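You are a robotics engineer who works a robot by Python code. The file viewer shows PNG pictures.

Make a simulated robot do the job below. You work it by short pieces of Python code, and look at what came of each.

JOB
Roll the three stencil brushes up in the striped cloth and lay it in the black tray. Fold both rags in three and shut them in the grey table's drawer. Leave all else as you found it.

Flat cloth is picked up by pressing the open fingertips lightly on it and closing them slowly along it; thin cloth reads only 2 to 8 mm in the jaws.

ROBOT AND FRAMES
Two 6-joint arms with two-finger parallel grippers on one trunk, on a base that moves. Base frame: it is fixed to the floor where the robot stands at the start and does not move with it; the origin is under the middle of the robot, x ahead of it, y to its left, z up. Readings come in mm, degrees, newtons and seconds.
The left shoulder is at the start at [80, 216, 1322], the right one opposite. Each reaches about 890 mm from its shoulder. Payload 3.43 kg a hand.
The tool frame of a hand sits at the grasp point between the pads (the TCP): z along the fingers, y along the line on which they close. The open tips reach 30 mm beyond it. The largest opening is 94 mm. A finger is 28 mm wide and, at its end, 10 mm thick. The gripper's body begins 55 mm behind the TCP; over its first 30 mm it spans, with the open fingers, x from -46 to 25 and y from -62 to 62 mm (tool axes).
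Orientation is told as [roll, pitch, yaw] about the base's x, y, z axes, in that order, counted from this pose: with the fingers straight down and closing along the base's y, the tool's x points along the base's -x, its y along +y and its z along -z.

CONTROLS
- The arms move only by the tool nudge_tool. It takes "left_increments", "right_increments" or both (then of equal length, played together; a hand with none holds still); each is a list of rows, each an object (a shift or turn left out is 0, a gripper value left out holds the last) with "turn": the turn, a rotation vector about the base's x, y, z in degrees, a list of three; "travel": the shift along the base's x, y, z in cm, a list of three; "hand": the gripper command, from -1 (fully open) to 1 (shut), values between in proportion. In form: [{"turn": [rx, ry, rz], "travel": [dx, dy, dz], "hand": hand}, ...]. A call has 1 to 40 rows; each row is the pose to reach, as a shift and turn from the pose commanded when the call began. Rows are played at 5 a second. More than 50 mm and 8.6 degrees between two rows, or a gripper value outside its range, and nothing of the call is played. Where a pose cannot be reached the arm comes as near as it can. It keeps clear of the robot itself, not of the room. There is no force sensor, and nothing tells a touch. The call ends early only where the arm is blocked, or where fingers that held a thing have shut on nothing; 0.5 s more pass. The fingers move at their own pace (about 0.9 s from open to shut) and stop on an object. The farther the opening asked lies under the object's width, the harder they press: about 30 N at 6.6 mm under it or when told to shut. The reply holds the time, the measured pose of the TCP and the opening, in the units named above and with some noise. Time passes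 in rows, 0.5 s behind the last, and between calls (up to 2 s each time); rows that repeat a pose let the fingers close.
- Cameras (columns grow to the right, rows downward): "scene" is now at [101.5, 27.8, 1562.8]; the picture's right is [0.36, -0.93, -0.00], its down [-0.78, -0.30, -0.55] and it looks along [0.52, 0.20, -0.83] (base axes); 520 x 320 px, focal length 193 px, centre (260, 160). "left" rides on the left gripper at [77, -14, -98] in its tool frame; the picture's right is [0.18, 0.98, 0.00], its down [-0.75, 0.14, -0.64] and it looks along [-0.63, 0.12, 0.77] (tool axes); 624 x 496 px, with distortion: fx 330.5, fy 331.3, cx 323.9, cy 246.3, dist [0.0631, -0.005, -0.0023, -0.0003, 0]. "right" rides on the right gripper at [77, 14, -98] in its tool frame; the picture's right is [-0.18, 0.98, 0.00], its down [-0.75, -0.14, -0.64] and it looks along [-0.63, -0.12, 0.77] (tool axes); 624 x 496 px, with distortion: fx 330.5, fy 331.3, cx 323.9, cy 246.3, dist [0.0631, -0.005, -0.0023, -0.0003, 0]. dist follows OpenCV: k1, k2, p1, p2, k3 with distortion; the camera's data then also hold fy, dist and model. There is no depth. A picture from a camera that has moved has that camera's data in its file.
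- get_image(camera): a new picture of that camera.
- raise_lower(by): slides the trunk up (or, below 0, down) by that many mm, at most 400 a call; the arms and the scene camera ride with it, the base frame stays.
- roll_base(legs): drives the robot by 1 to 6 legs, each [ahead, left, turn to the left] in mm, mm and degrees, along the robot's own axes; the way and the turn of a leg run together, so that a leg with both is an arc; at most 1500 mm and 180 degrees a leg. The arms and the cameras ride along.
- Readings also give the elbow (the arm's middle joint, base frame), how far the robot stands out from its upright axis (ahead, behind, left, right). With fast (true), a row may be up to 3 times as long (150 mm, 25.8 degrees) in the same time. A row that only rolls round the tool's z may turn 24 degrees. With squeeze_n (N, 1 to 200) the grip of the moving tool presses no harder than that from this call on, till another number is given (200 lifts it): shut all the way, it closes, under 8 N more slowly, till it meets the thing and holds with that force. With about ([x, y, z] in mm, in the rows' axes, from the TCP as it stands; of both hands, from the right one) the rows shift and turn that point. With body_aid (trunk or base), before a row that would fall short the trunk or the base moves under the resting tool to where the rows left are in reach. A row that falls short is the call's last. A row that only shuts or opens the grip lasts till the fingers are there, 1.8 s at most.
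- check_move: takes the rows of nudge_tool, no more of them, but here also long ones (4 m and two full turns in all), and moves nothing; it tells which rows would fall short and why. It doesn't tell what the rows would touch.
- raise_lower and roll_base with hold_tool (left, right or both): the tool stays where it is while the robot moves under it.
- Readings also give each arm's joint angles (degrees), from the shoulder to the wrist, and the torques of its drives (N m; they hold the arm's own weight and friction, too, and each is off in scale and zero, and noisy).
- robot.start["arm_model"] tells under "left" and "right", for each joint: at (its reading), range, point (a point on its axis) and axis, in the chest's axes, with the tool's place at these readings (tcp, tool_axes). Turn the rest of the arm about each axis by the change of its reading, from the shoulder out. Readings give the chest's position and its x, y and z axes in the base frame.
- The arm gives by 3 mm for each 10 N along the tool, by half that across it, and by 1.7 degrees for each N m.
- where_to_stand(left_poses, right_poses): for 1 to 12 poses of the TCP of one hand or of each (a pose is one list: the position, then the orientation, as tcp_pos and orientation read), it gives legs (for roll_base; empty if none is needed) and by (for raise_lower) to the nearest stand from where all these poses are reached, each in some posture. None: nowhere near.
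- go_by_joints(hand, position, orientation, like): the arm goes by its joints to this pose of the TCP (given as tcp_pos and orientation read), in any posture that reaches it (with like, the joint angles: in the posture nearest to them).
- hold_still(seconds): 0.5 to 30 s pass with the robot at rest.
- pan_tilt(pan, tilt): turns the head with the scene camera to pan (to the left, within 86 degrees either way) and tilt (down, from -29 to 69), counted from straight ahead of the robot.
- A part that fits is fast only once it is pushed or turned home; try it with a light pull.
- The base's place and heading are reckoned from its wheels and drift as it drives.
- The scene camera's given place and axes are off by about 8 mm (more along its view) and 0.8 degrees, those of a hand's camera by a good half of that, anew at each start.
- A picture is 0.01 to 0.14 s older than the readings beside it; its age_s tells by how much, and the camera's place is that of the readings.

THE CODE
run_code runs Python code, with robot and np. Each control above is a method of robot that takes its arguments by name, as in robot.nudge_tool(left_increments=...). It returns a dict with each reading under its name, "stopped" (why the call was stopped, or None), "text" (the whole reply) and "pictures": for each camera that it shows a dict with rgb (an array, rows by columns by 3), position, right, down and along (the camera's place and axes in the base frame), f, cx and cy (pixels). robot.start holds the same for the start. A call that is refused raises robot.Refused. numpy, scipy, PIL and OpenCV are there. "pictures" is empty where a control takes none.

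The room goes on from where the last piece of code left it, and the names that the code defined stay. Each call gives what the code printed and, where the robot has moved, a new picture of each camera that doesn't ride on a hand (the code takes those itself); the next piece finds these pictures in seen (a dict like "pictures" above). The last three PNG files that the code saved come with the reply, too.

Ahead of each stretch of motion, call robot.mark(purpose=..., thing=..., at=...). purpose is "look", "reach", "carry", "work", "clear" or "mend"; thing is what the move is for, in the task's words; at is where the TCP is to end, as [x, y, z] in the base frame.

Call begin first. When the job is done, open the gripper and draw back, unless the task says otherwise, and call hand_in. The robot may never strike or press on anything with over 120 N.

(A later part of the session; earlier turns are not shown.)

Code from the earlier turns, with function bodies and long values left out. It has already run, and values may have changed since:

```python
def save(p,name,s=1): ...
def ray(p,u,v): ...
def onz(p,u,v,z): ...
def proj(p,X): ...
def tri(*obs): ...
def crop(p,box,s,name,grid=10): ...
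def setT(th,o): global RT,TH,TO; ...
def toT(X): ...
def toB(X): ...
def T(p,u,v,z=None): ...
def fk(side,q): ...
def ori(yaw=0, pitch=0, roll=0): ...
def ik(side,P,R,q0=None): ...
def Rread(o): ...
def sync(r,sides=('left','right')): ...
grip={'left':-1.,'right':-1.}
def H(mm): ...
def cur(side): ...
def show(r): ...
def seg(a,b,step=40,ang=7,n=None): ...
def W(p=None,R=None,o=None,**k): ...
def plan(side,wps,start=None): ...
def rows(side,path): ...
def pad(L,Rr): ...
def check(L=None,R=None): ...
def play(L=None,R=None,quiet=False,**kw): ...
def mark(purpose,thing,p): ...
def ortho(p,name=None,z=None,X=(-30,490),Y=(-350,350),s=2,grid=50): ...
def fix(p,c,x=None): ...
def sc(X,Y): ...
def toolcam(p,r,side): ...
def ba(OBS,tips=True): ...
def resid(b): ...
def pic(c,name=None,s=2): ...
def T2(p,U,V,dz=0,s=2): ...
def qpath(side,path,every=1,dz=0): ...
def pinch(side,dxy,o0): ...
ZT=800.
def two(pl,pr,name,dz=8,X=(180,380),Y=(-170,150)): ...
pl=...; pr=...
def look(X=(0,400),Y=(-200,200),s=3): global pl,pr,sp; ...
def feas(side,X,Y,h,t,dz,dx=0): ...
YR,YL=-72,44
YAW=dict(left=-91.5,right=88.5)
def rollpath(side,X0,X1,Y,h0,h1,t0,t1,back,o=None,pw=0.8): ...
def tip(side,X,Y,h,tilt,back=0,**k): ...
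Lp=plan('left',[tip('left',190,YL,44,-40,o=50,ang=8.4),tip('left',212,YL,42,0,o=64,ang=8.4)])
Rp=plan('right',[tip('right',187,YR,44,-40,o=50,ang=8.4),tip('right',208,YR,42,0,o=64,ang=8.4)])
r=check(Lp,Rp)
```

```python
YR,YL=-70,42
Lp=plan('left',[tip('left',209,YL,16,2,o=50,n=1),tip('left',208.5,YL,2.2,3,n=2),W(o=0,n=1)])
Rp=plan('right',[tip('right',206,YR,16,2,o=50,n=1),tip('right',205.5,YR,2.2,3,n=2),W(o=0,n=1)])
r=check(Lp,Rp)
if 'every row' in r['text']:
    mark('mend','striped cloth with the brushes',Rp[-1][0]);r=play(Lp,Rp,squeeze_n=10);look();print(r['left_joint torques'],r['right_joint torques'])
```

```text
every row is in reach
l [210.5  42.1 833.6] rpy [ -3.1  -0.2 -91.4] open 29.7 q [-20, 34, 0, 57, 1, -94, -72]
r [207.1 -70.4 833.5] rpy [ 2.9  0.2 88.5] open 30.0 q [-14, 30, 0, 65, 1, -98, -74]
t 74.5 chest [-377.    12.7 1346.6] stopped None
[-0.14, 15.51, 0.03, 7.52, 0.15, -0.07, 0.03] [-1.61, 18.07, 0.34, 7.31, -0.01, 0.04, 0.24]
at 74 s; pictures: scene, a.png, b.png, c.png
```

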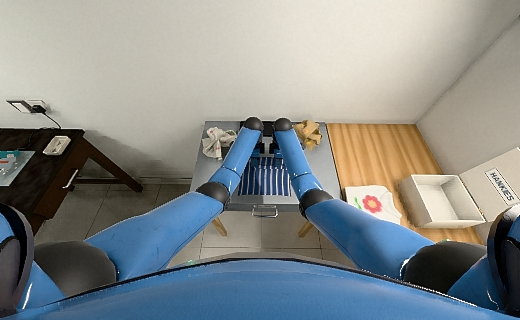

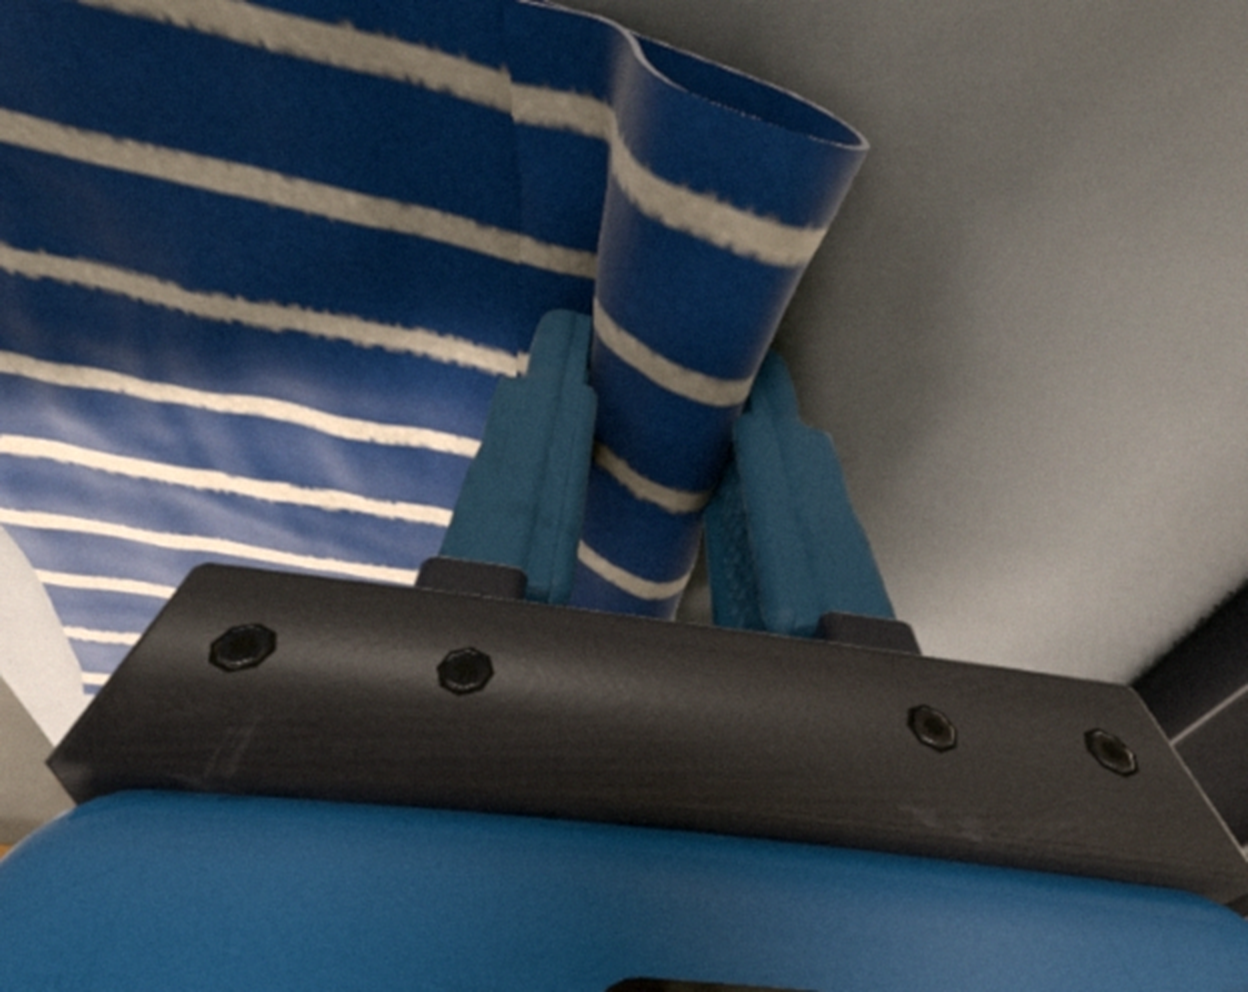

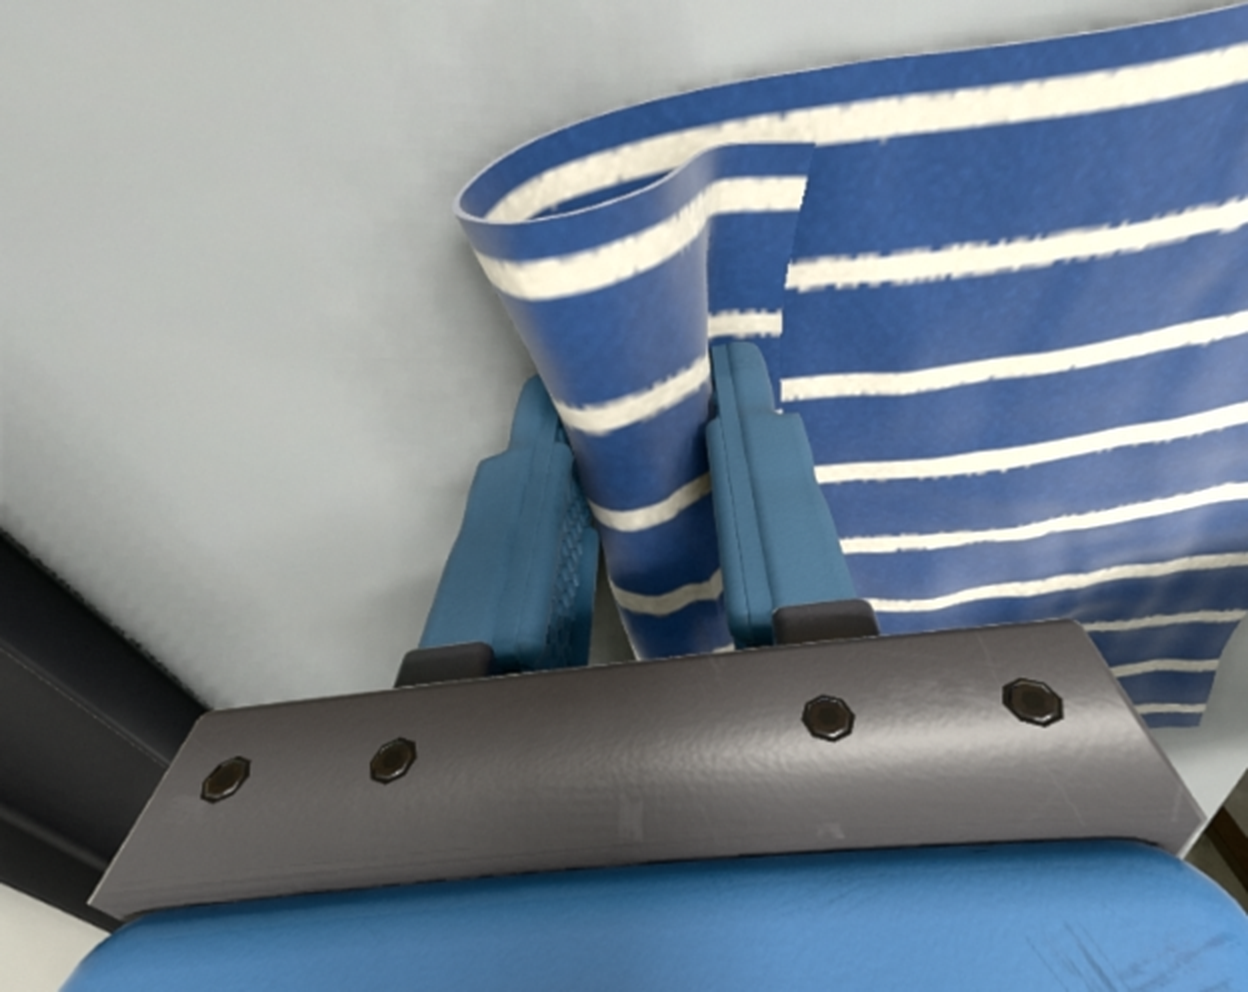

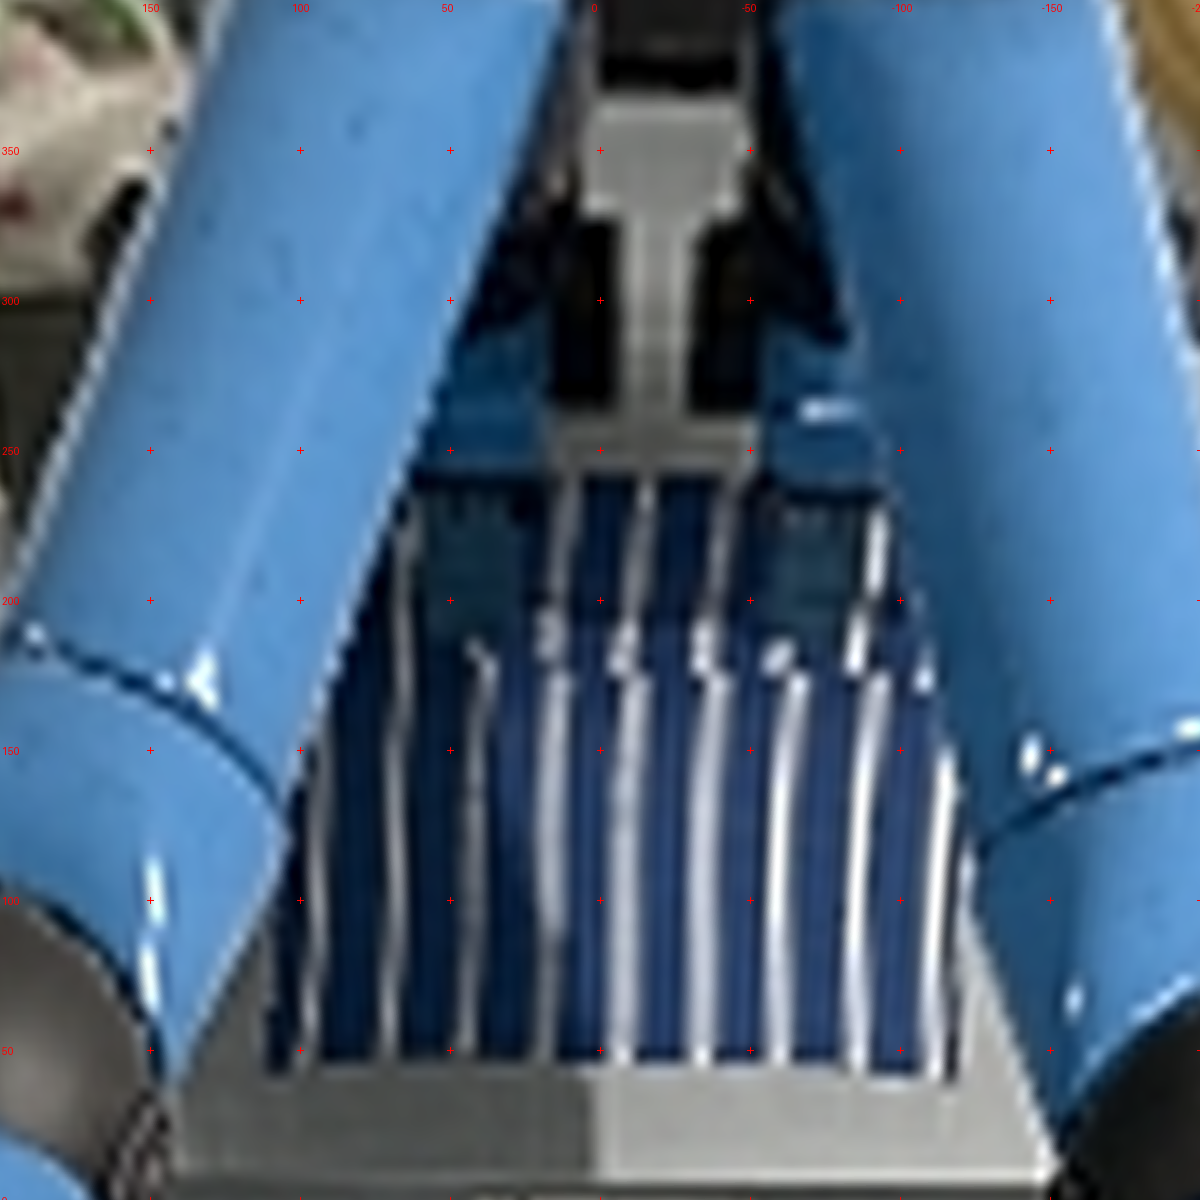

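```python
prof=[(208,19,-3),(206,26,-11),(203,33,-19),(200,38,-27),(196,41,-35),(192,42,-43),(188,41,-51),(184,39,-58),(181,37,-65)]
Lp=plan('left',[tip('left',X+1,YL,h,t,back=-10.5,n=1) for X,h,t in prof]);Rp=plan('right',[tip('right',X-2,YR,h,t,back=-10.5,n=1) for X,h,t in prof])
r=check(Lp,Rp)
if 'every row' in r['text']:
    mark('work','striped cloth with the brushes',Rp[-1][0]);play(Lp,Rp);look()
```

```text
every row is in reach
STOPPED clock: 76.1
left_tcp_pos: [888.5, 107.6, 857.3]
left_orientation: [45.0, 1.1, -67.9]
left_opening: 7.6
left_joint angles: [-29.7, 4.0, 0.0, 95.2, -23.7, -60.4, -57.4]
left_joint torques: [-0.53, 9.78, -0.48, 9.3, -0.47, 0.68, 0.05]
left_elbow: [438.0, 86.0, 988.0]
right_tcp_pos: [929.0, 3.1, 856.8]
right_orientation: [-45.1, -1.2, 111.5]
right_opening: 8.4
right_joint angles: [-21.9, -0.6, 0.0, 100.3, -18.5, -58.4, -62.0]
right_joint torques: [-0.66, 10.47, 0.35, 8.37, -0.28, 0.82, 0.12]
right_elbow: [571.0, -279.0, 984.0]
left joints allow a turn about the tool's z of: [110.0, -170.0]
right joints allow a turn about the tool's z of: [150.0, -110.0]
trunk travel left (down, up): [-678.0, 162.0]
robot x, y, heading: [389.5, -135.1, 23.2]
stands out: [590.0, 390.0, 370.0, 360.0]
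chest position: [387.6, -137.1, 1346.6]
chest axes: [[0.9182, 0.3961, 0.0008], [-0.3961, 0.9182, 0.0], [-0.0007, -0.0003, 1.0]]
head pan, tilt: [-0.1, 57.9]
stopped in row 7 (right hand): the held thing left the tool; the commanded pose is now the measured one
l [178.6  42.2 857.3] rpy [ 45.    1.1 -90.9] open 7.6 q [-30, 4, 0, 95, -24, -60, -57]
r [175.  -69.8 856.8] rpy [-45.1  -1.2  88.5] open 8.4 q [-22, -1, 0, 100, -18, -58, -62]
t 76.1 chest [-378.1   12.6 1346.6] stopped stopped in row 7 (right hand): the held thing left the tool; the commanded pose is now the measured one
at 77 s; pictures: scene, a.png, b.png, c.png
```

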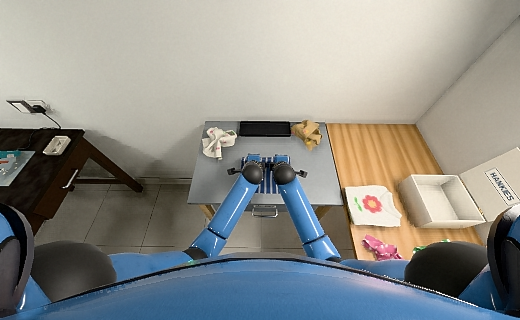

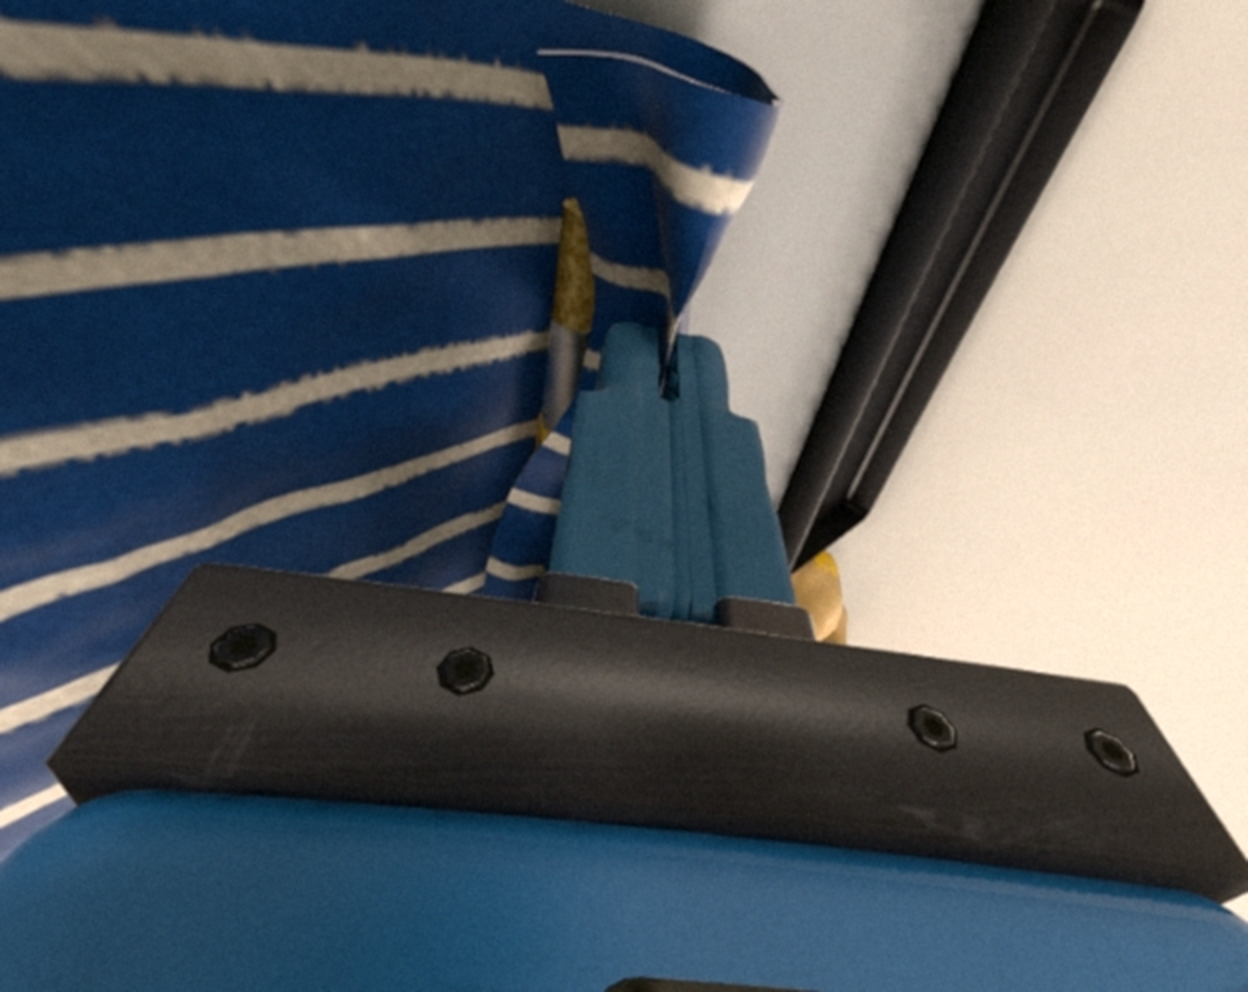

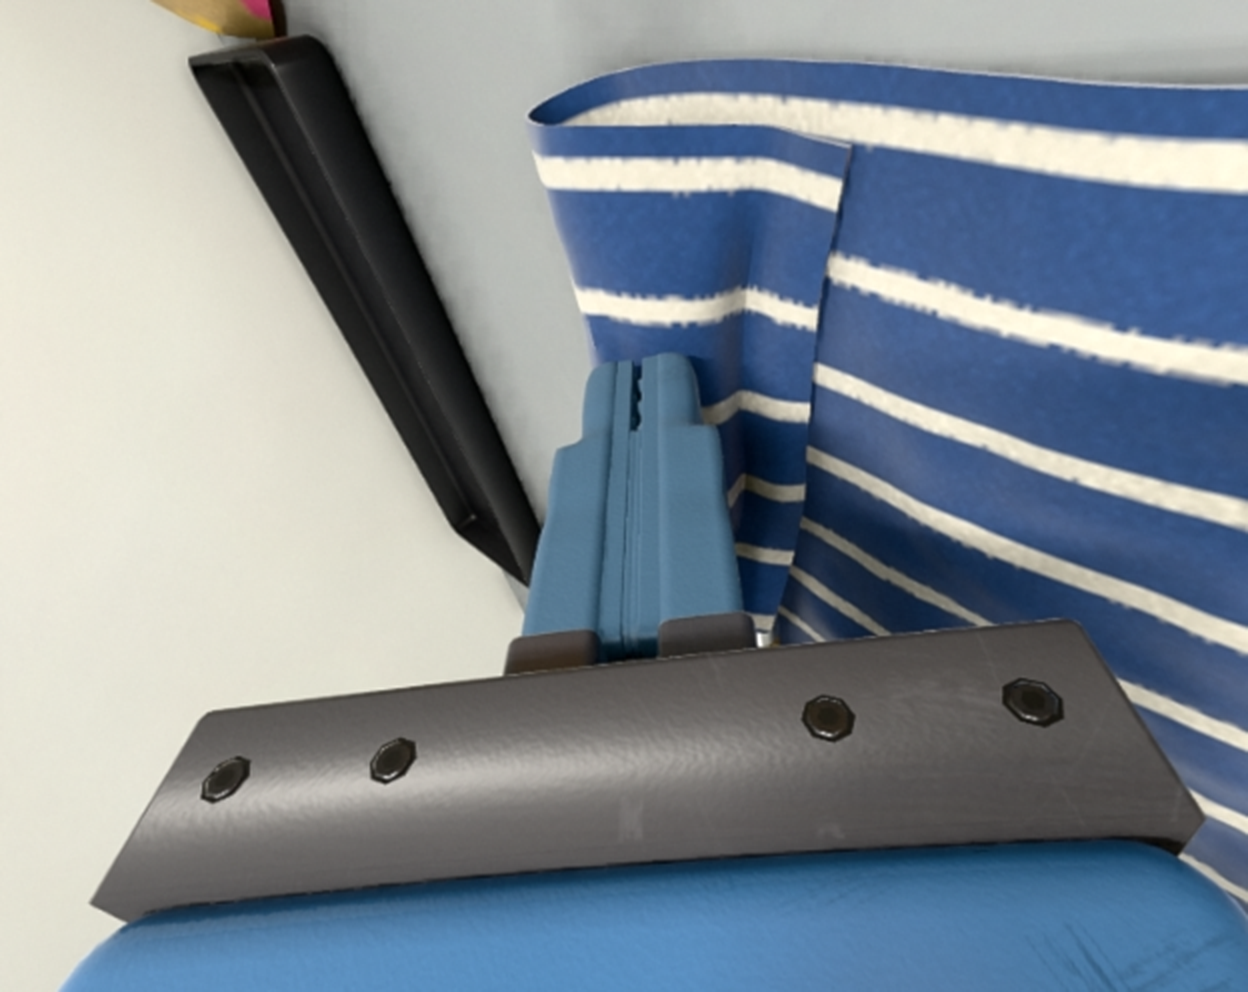

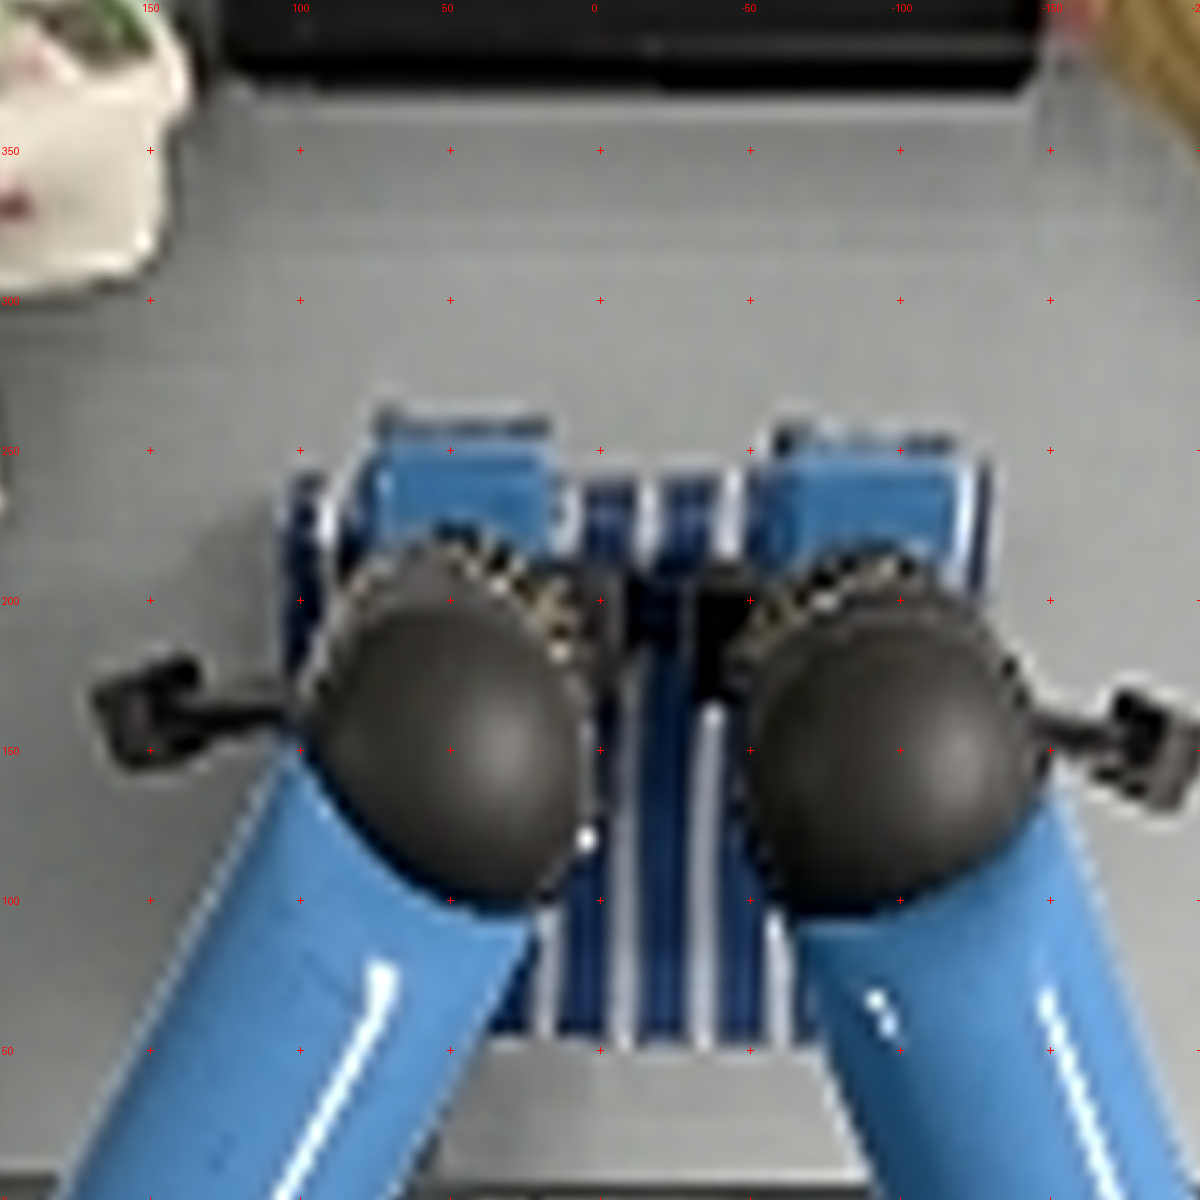

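```python
print('yellow end',T2(pl,570,200,9),T2(pl,556,330,9),T2(pl,538,430,9))
print('flap edge R',T2(pr,850,147,3),T2(pr,815,330,3),T2(pr,803,500,3),'L',T2(pl,540,50,8),T2(pl,490,570,5))
print('far fold R',T2(pr,530,120,14),'L',T2(pl,778,100,20))
two(pl,pr,'c.png',dz=5,X=(130,290))
```

```text
yellow end [195.   72.9 809. ] [194.1  45.  809. ] [190.9  18.6 809. ]
flap edge R [ 164.7 -115.8  803. ] [173.5 -80.  803. ] [180.5 -27.5 803. ] L [186.7  96.9 808. ] [180.5 -29.4 805. ]
far fold R [ 240. -124.  814.] L [241.5  92.5 820. ]
at 77 s; pictures: c.png
```

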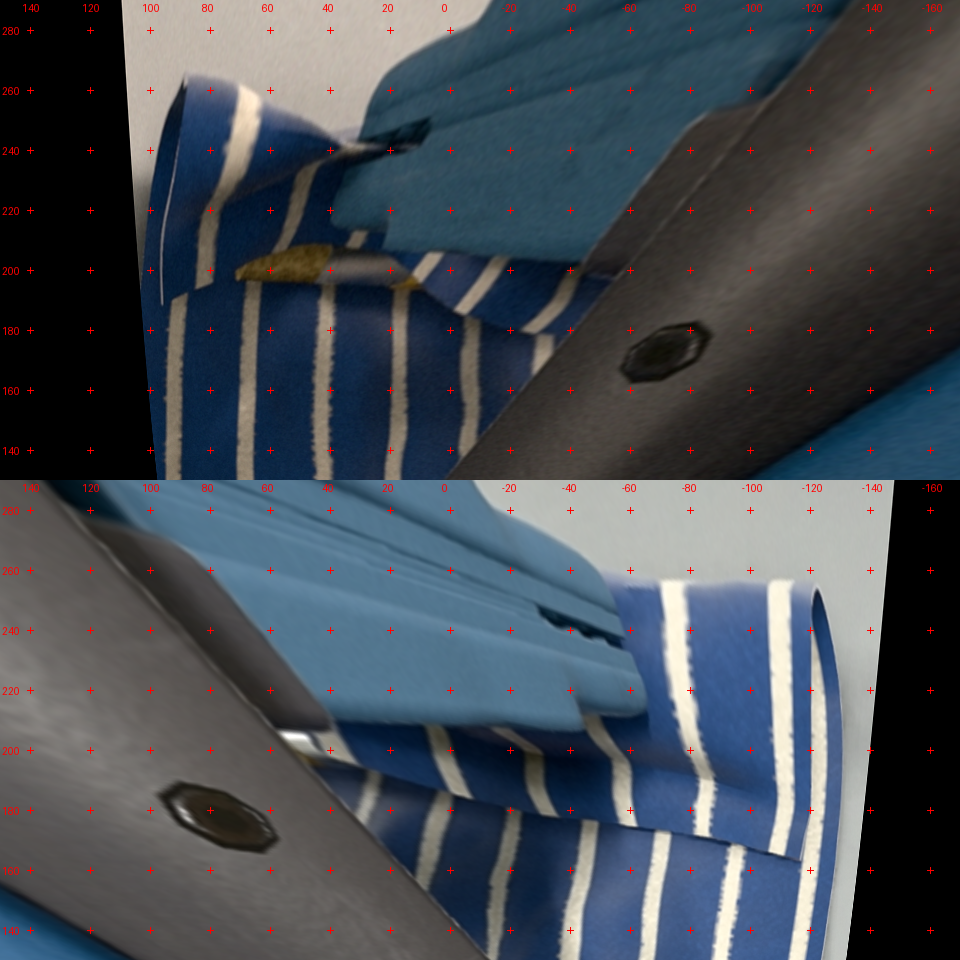

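```python
YAW=dict(left=-90,right=90)
grip['left']=grip['right']=1.
mark('mend','striped cloth',tip('left',190,42,26,-48)['p'])
play(plan('left',[tip('left',190,42,26,-48,n=1),W(o=18,n=1)]),plan('right',[W(n=1),W(o=18,n=1)]),quiet=True)
YL,YR=68,-76
Lp=plan('left',[tip('left',168,44,44,-46,o=26,n=1),tip('left',110,56,44,-24,o=28,ang=8.4),tip('left',66,YL,22,0,ang=8.4)])
Rp=plan('right',[tip('right',168,-70,48,-44,o=26,n=1),tip('right',108,-74,44,-24,o=28,ang=8.4),tip('right',63,YR,22,0,ang=8.4)])
r=check(Lp,Rp)
if 'every row' in r['text']:
    mark('reach','striped cloth',Rp[-1][0]);play(Lp,Rp);look();two(pl,pr,'b.png',dz=1.5,X=(20,260))
```

```text
every row is in reach
l [ 67.  68. 851.] rpy [  0.1   0.  -90. ] open 27.3 q [-24, 8, 0, 100, 0, -108, -66]
r [ 64.3 -76.1 851.6] rpy [ 0.2  0.  90.1] open 27.5 q [-19, 5, 0, 104, 0, -109, -71]
t 79.8 chest [-376.7   12.7 1346.5] stopped None
at 80 s; pictures: scene, a.png, c.png, b.png
```

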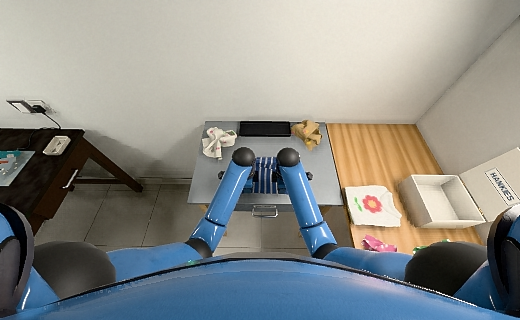

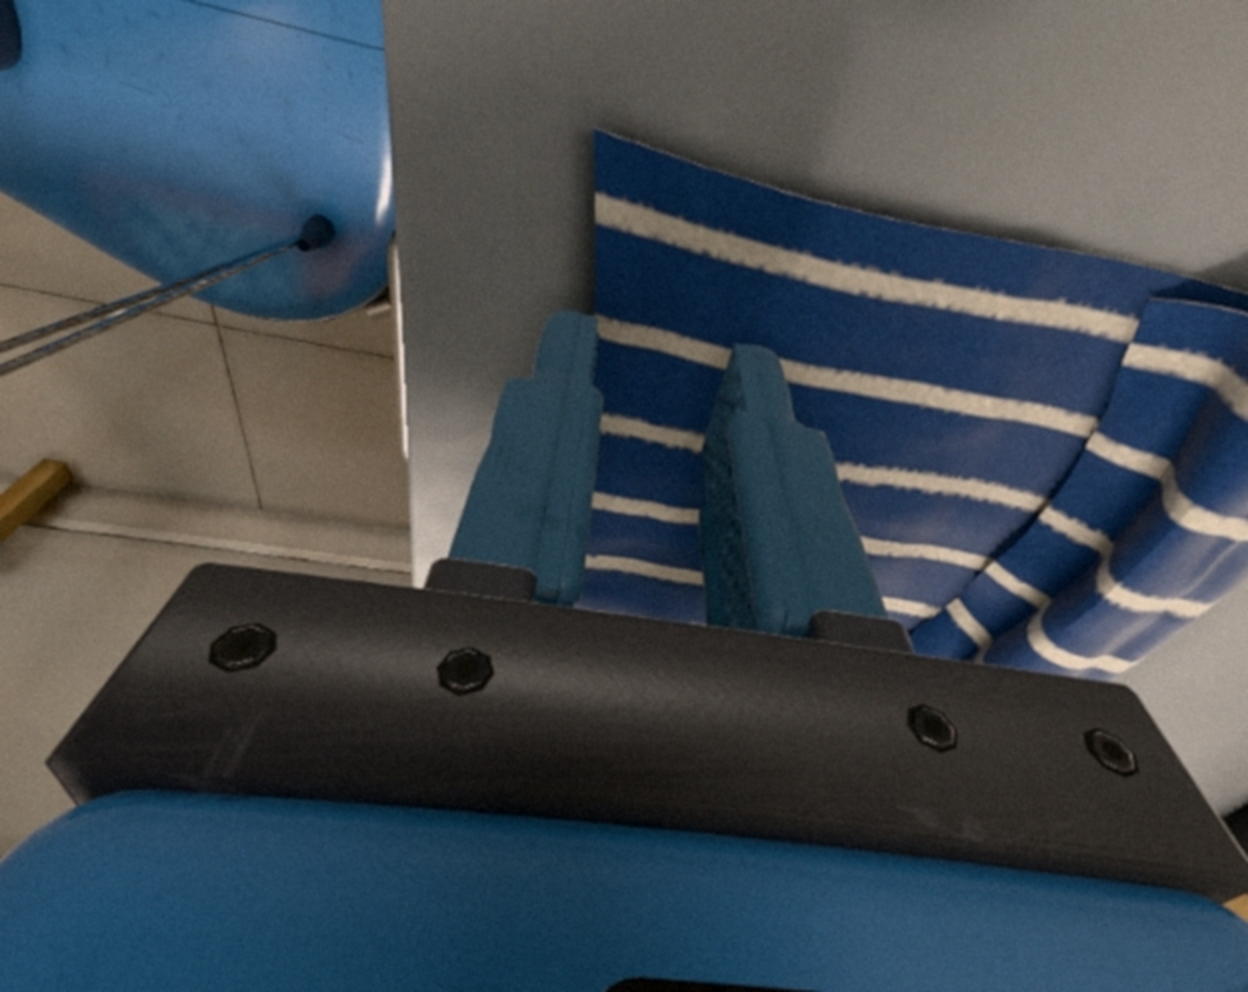

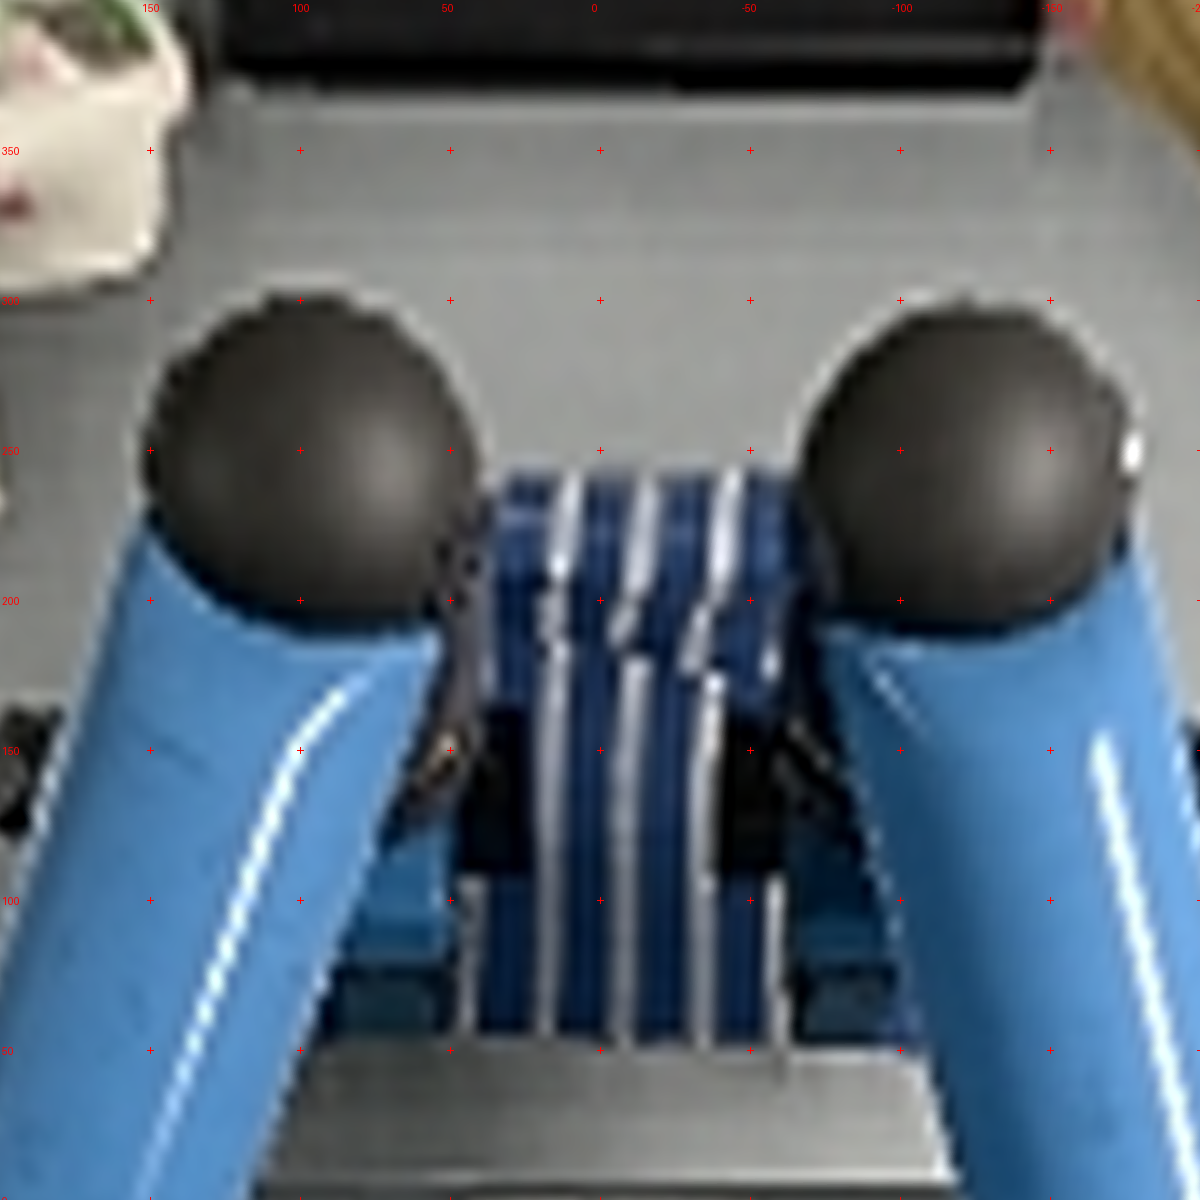

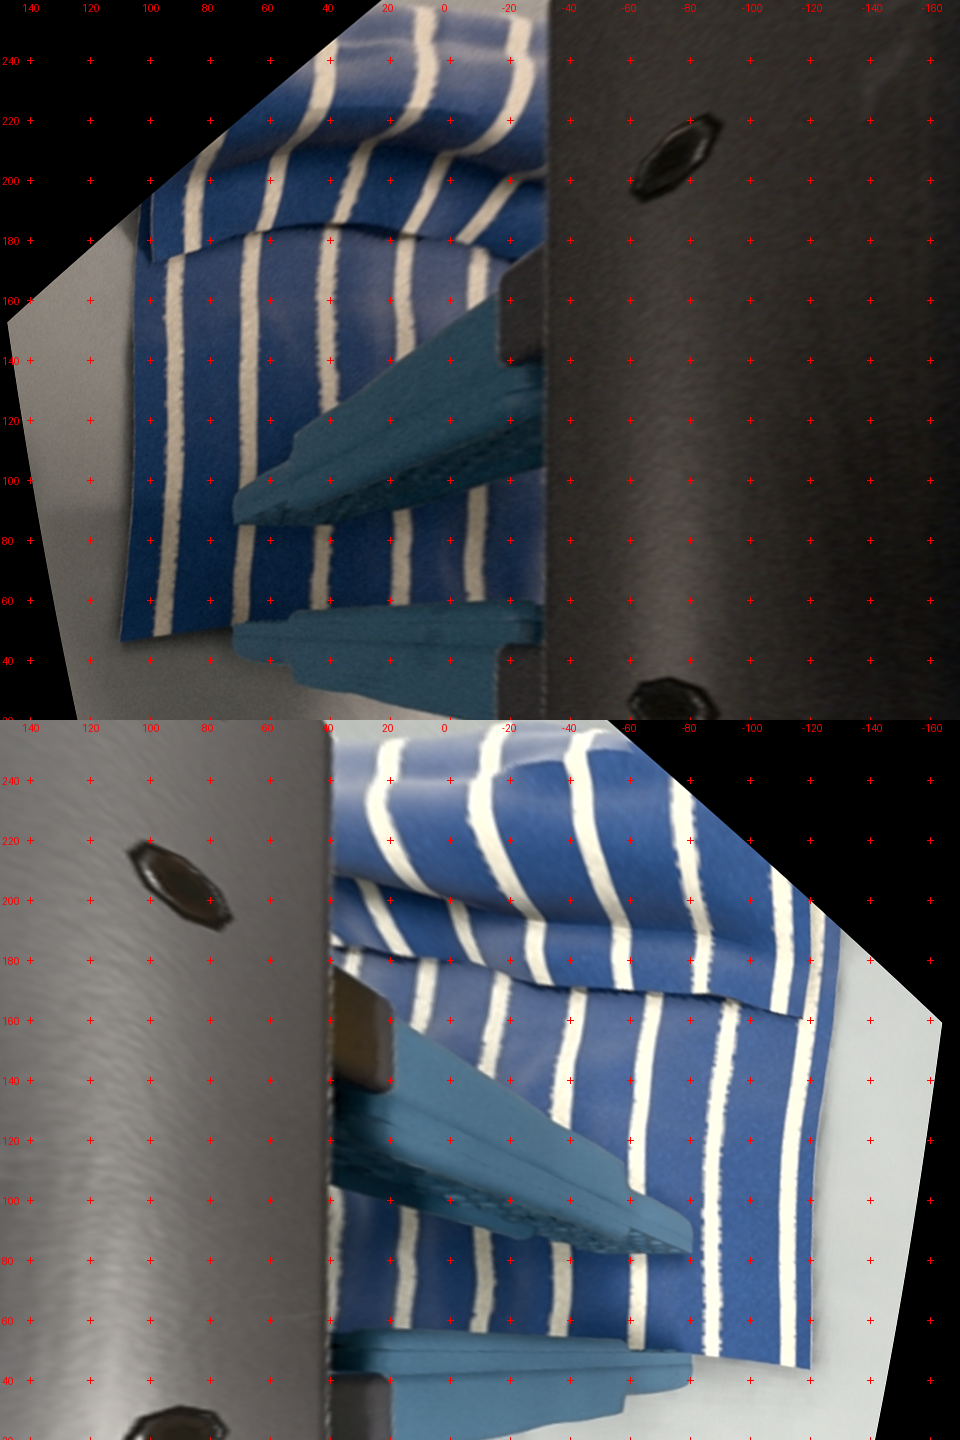

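```python
def pinch(side,dxy,o0):
    p,R=cur(side);d=np.array([dxy[0],dxy[1],0.]);n=int(np.ceil(o0/7))
    w=[W(p+d*min(1,(k+.3)/n),o=o0*(1-(k-.5)/n),n=1) for k in range(1,n+1)]+[W(p+d,o=0,n=1),W(n=1)]
    return plan(side,w)
mark('reach','striped cloth',[66,YR,829])
play(plan('left',[W([68.5,YL,834],n=1),W([68.5,YL,829],n=1)]),plan('right',[W([66,YR,834],n=1),W([66,YR,829],n=1)]))
mark('work','striped cloth',[76,YR,829])
r=play(pinch('left',(10,0),28),pinch('right',(10,0),28),squeeze_n=20)
pl=pic('left','a.png');pr=pic('right','b.png');two(pl,pr,'c.png',dz=1.5,X=(20,260))
```

```text
l [ 69.8  67.1 831.6] rpy [  0.2  -0.1 -90.1] open 27.3 q [-24, 8, 0, 97, 0, -104, -66]
r [ 66.6 -76.  831.3] rpy [ 0.1  0.  90.1] open 27.5 q [-19, 5, 0, 100, 0, -105, -71]
t 80.5 chest [-378.6   12.5 1346.9] stopped None
l [ 79.4  67.1 831.6] rpy [  0.2  -0.2 -89.8] open 2.4 q [-23, 9, 0, 95, 0, -104, -67]
r [ 76.3 -75.5 831.3] rpy [ 0.1 -0.1 90.1] open 2.4 q [-18, 6, 0, 98, 0, -105, -71]
t 82.8 chest [-378.6   12.8 1346.6] stopped None
at 83 s; pictures: scene, a.png, b.png, c.png
```

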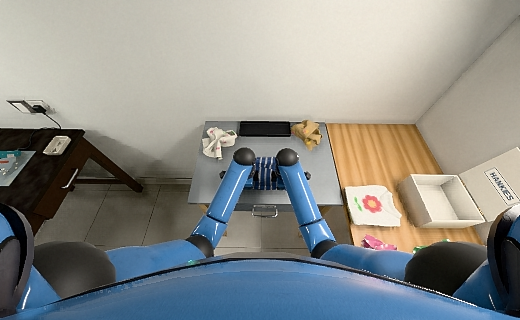

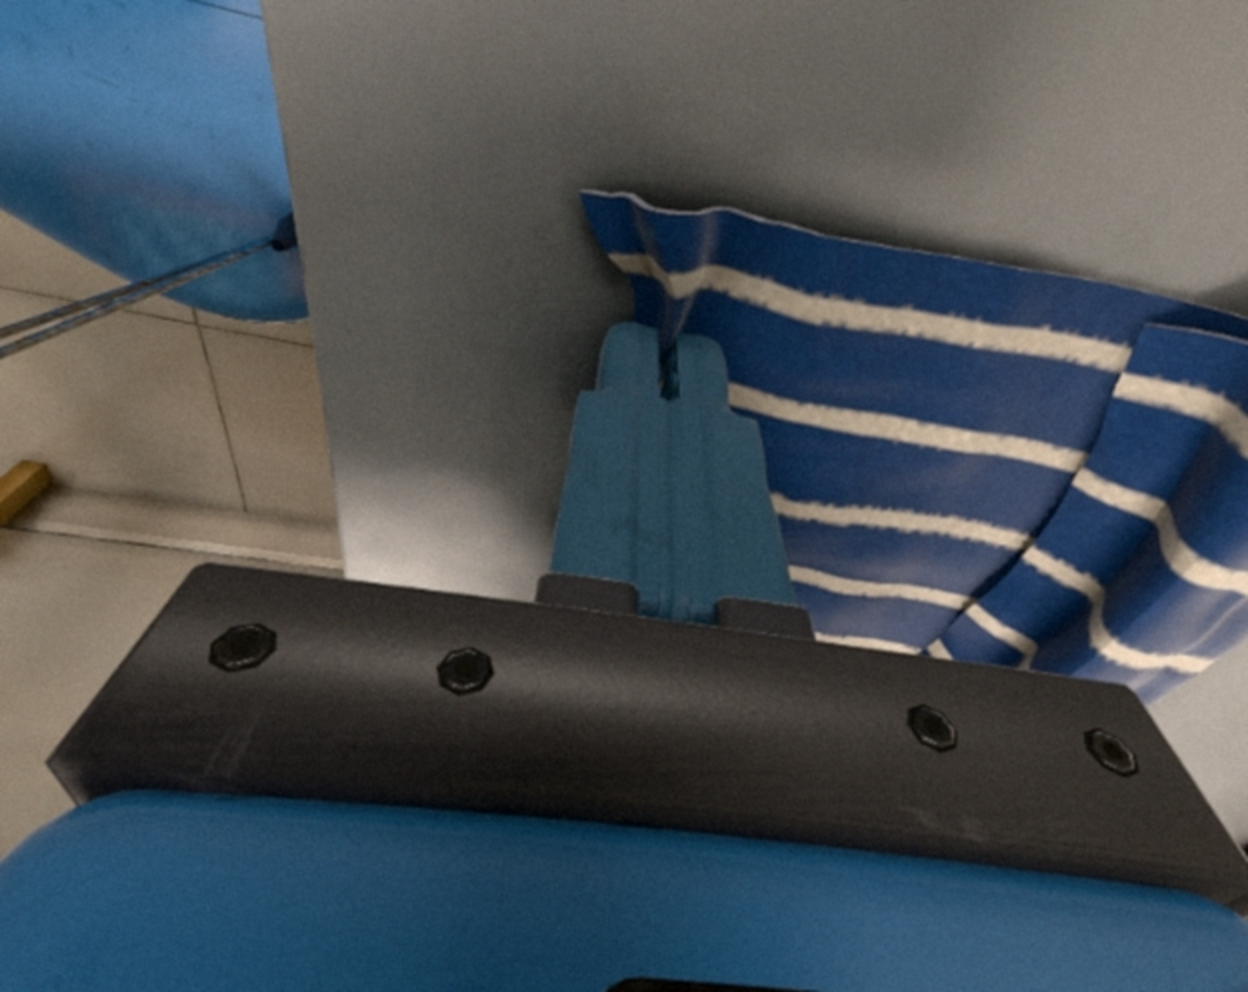

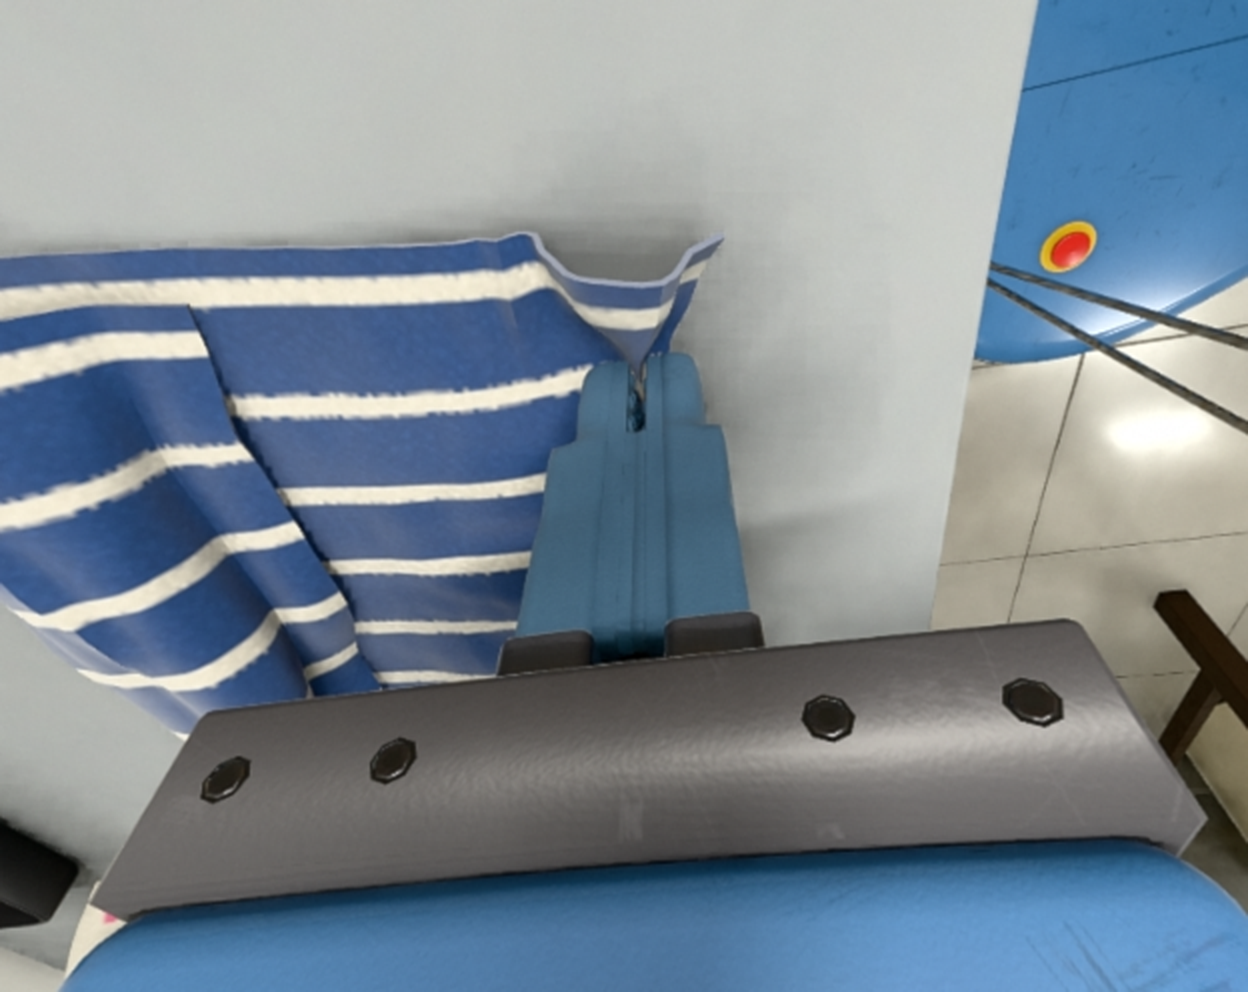

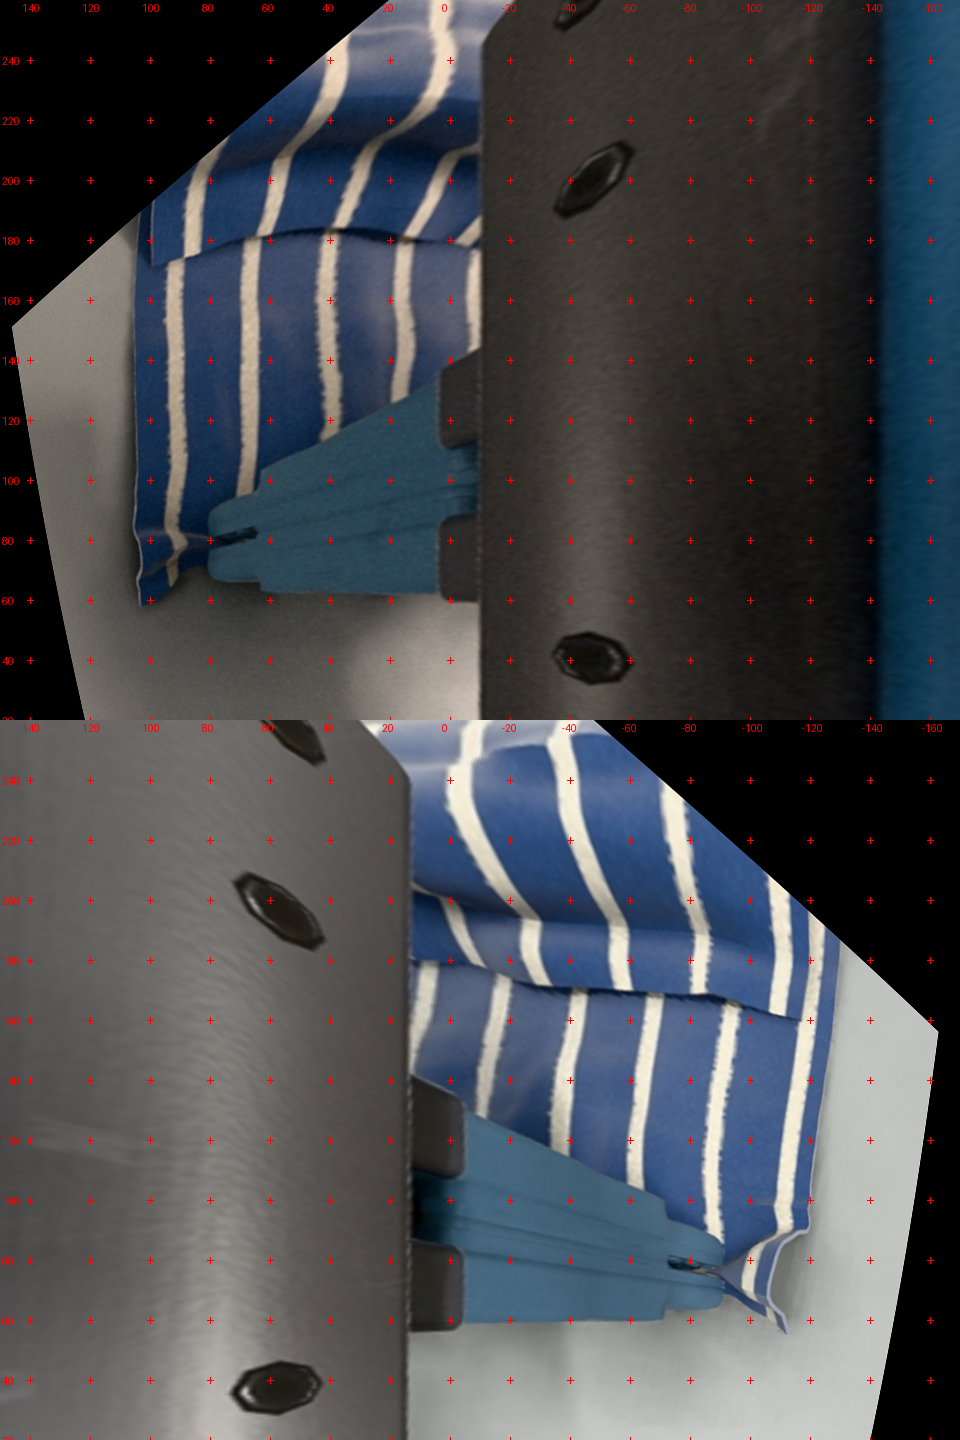

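```python
prof=[(80,12,0),(89,32,-2),(106,55,-4),(130,73,-5),(158,83,-5),(187,85,-3),(214,78,0),(238,64,2),(256,46,3),(268,28,3)]
def both(prof,YL0,YL1,YR0,YR1,dXL=0,dXR=0,**k):
    n=len(prof)
    return (plan('left',[tip('left',X+dXL,YL0+(YL1-YL0)*(i+1)/n,h,t,n=1,**k) for i,(X,h,t) in enumerate(prof)]),
            plan('right',[tip('right',X+dXR,YR0+(YR1-YR0)*(i+1)/n,h,t,n=1,**k) for i,(X,h,t) in enumerate(prof)]))
Lp,Rp=both(prof,68,60,-76,-85,2,-3)
r=check(Lp,Rp)
if 'every row' in r['text']:
    mark('work','striped cloth',Rp[-1][0]);play(Lp,Rp);look()
```

```text
every row is in reach
l [272.7  59.2 857.4] rpy [ -2.9   0.  -89.9] open 2.4 q [-17, 48, 0, 36, 1, -87, -74]
r [267.  -84.7 857.7] rpy [ 2.9  0.  90.1] open 2.2 q [-11, 42, 0, 48, 1, -93, -78]
t 85.4 chest [-377.4   12.7 1346.6] stopped None
at 85 s; pictures: scene, a.png, b.png, c.png
```

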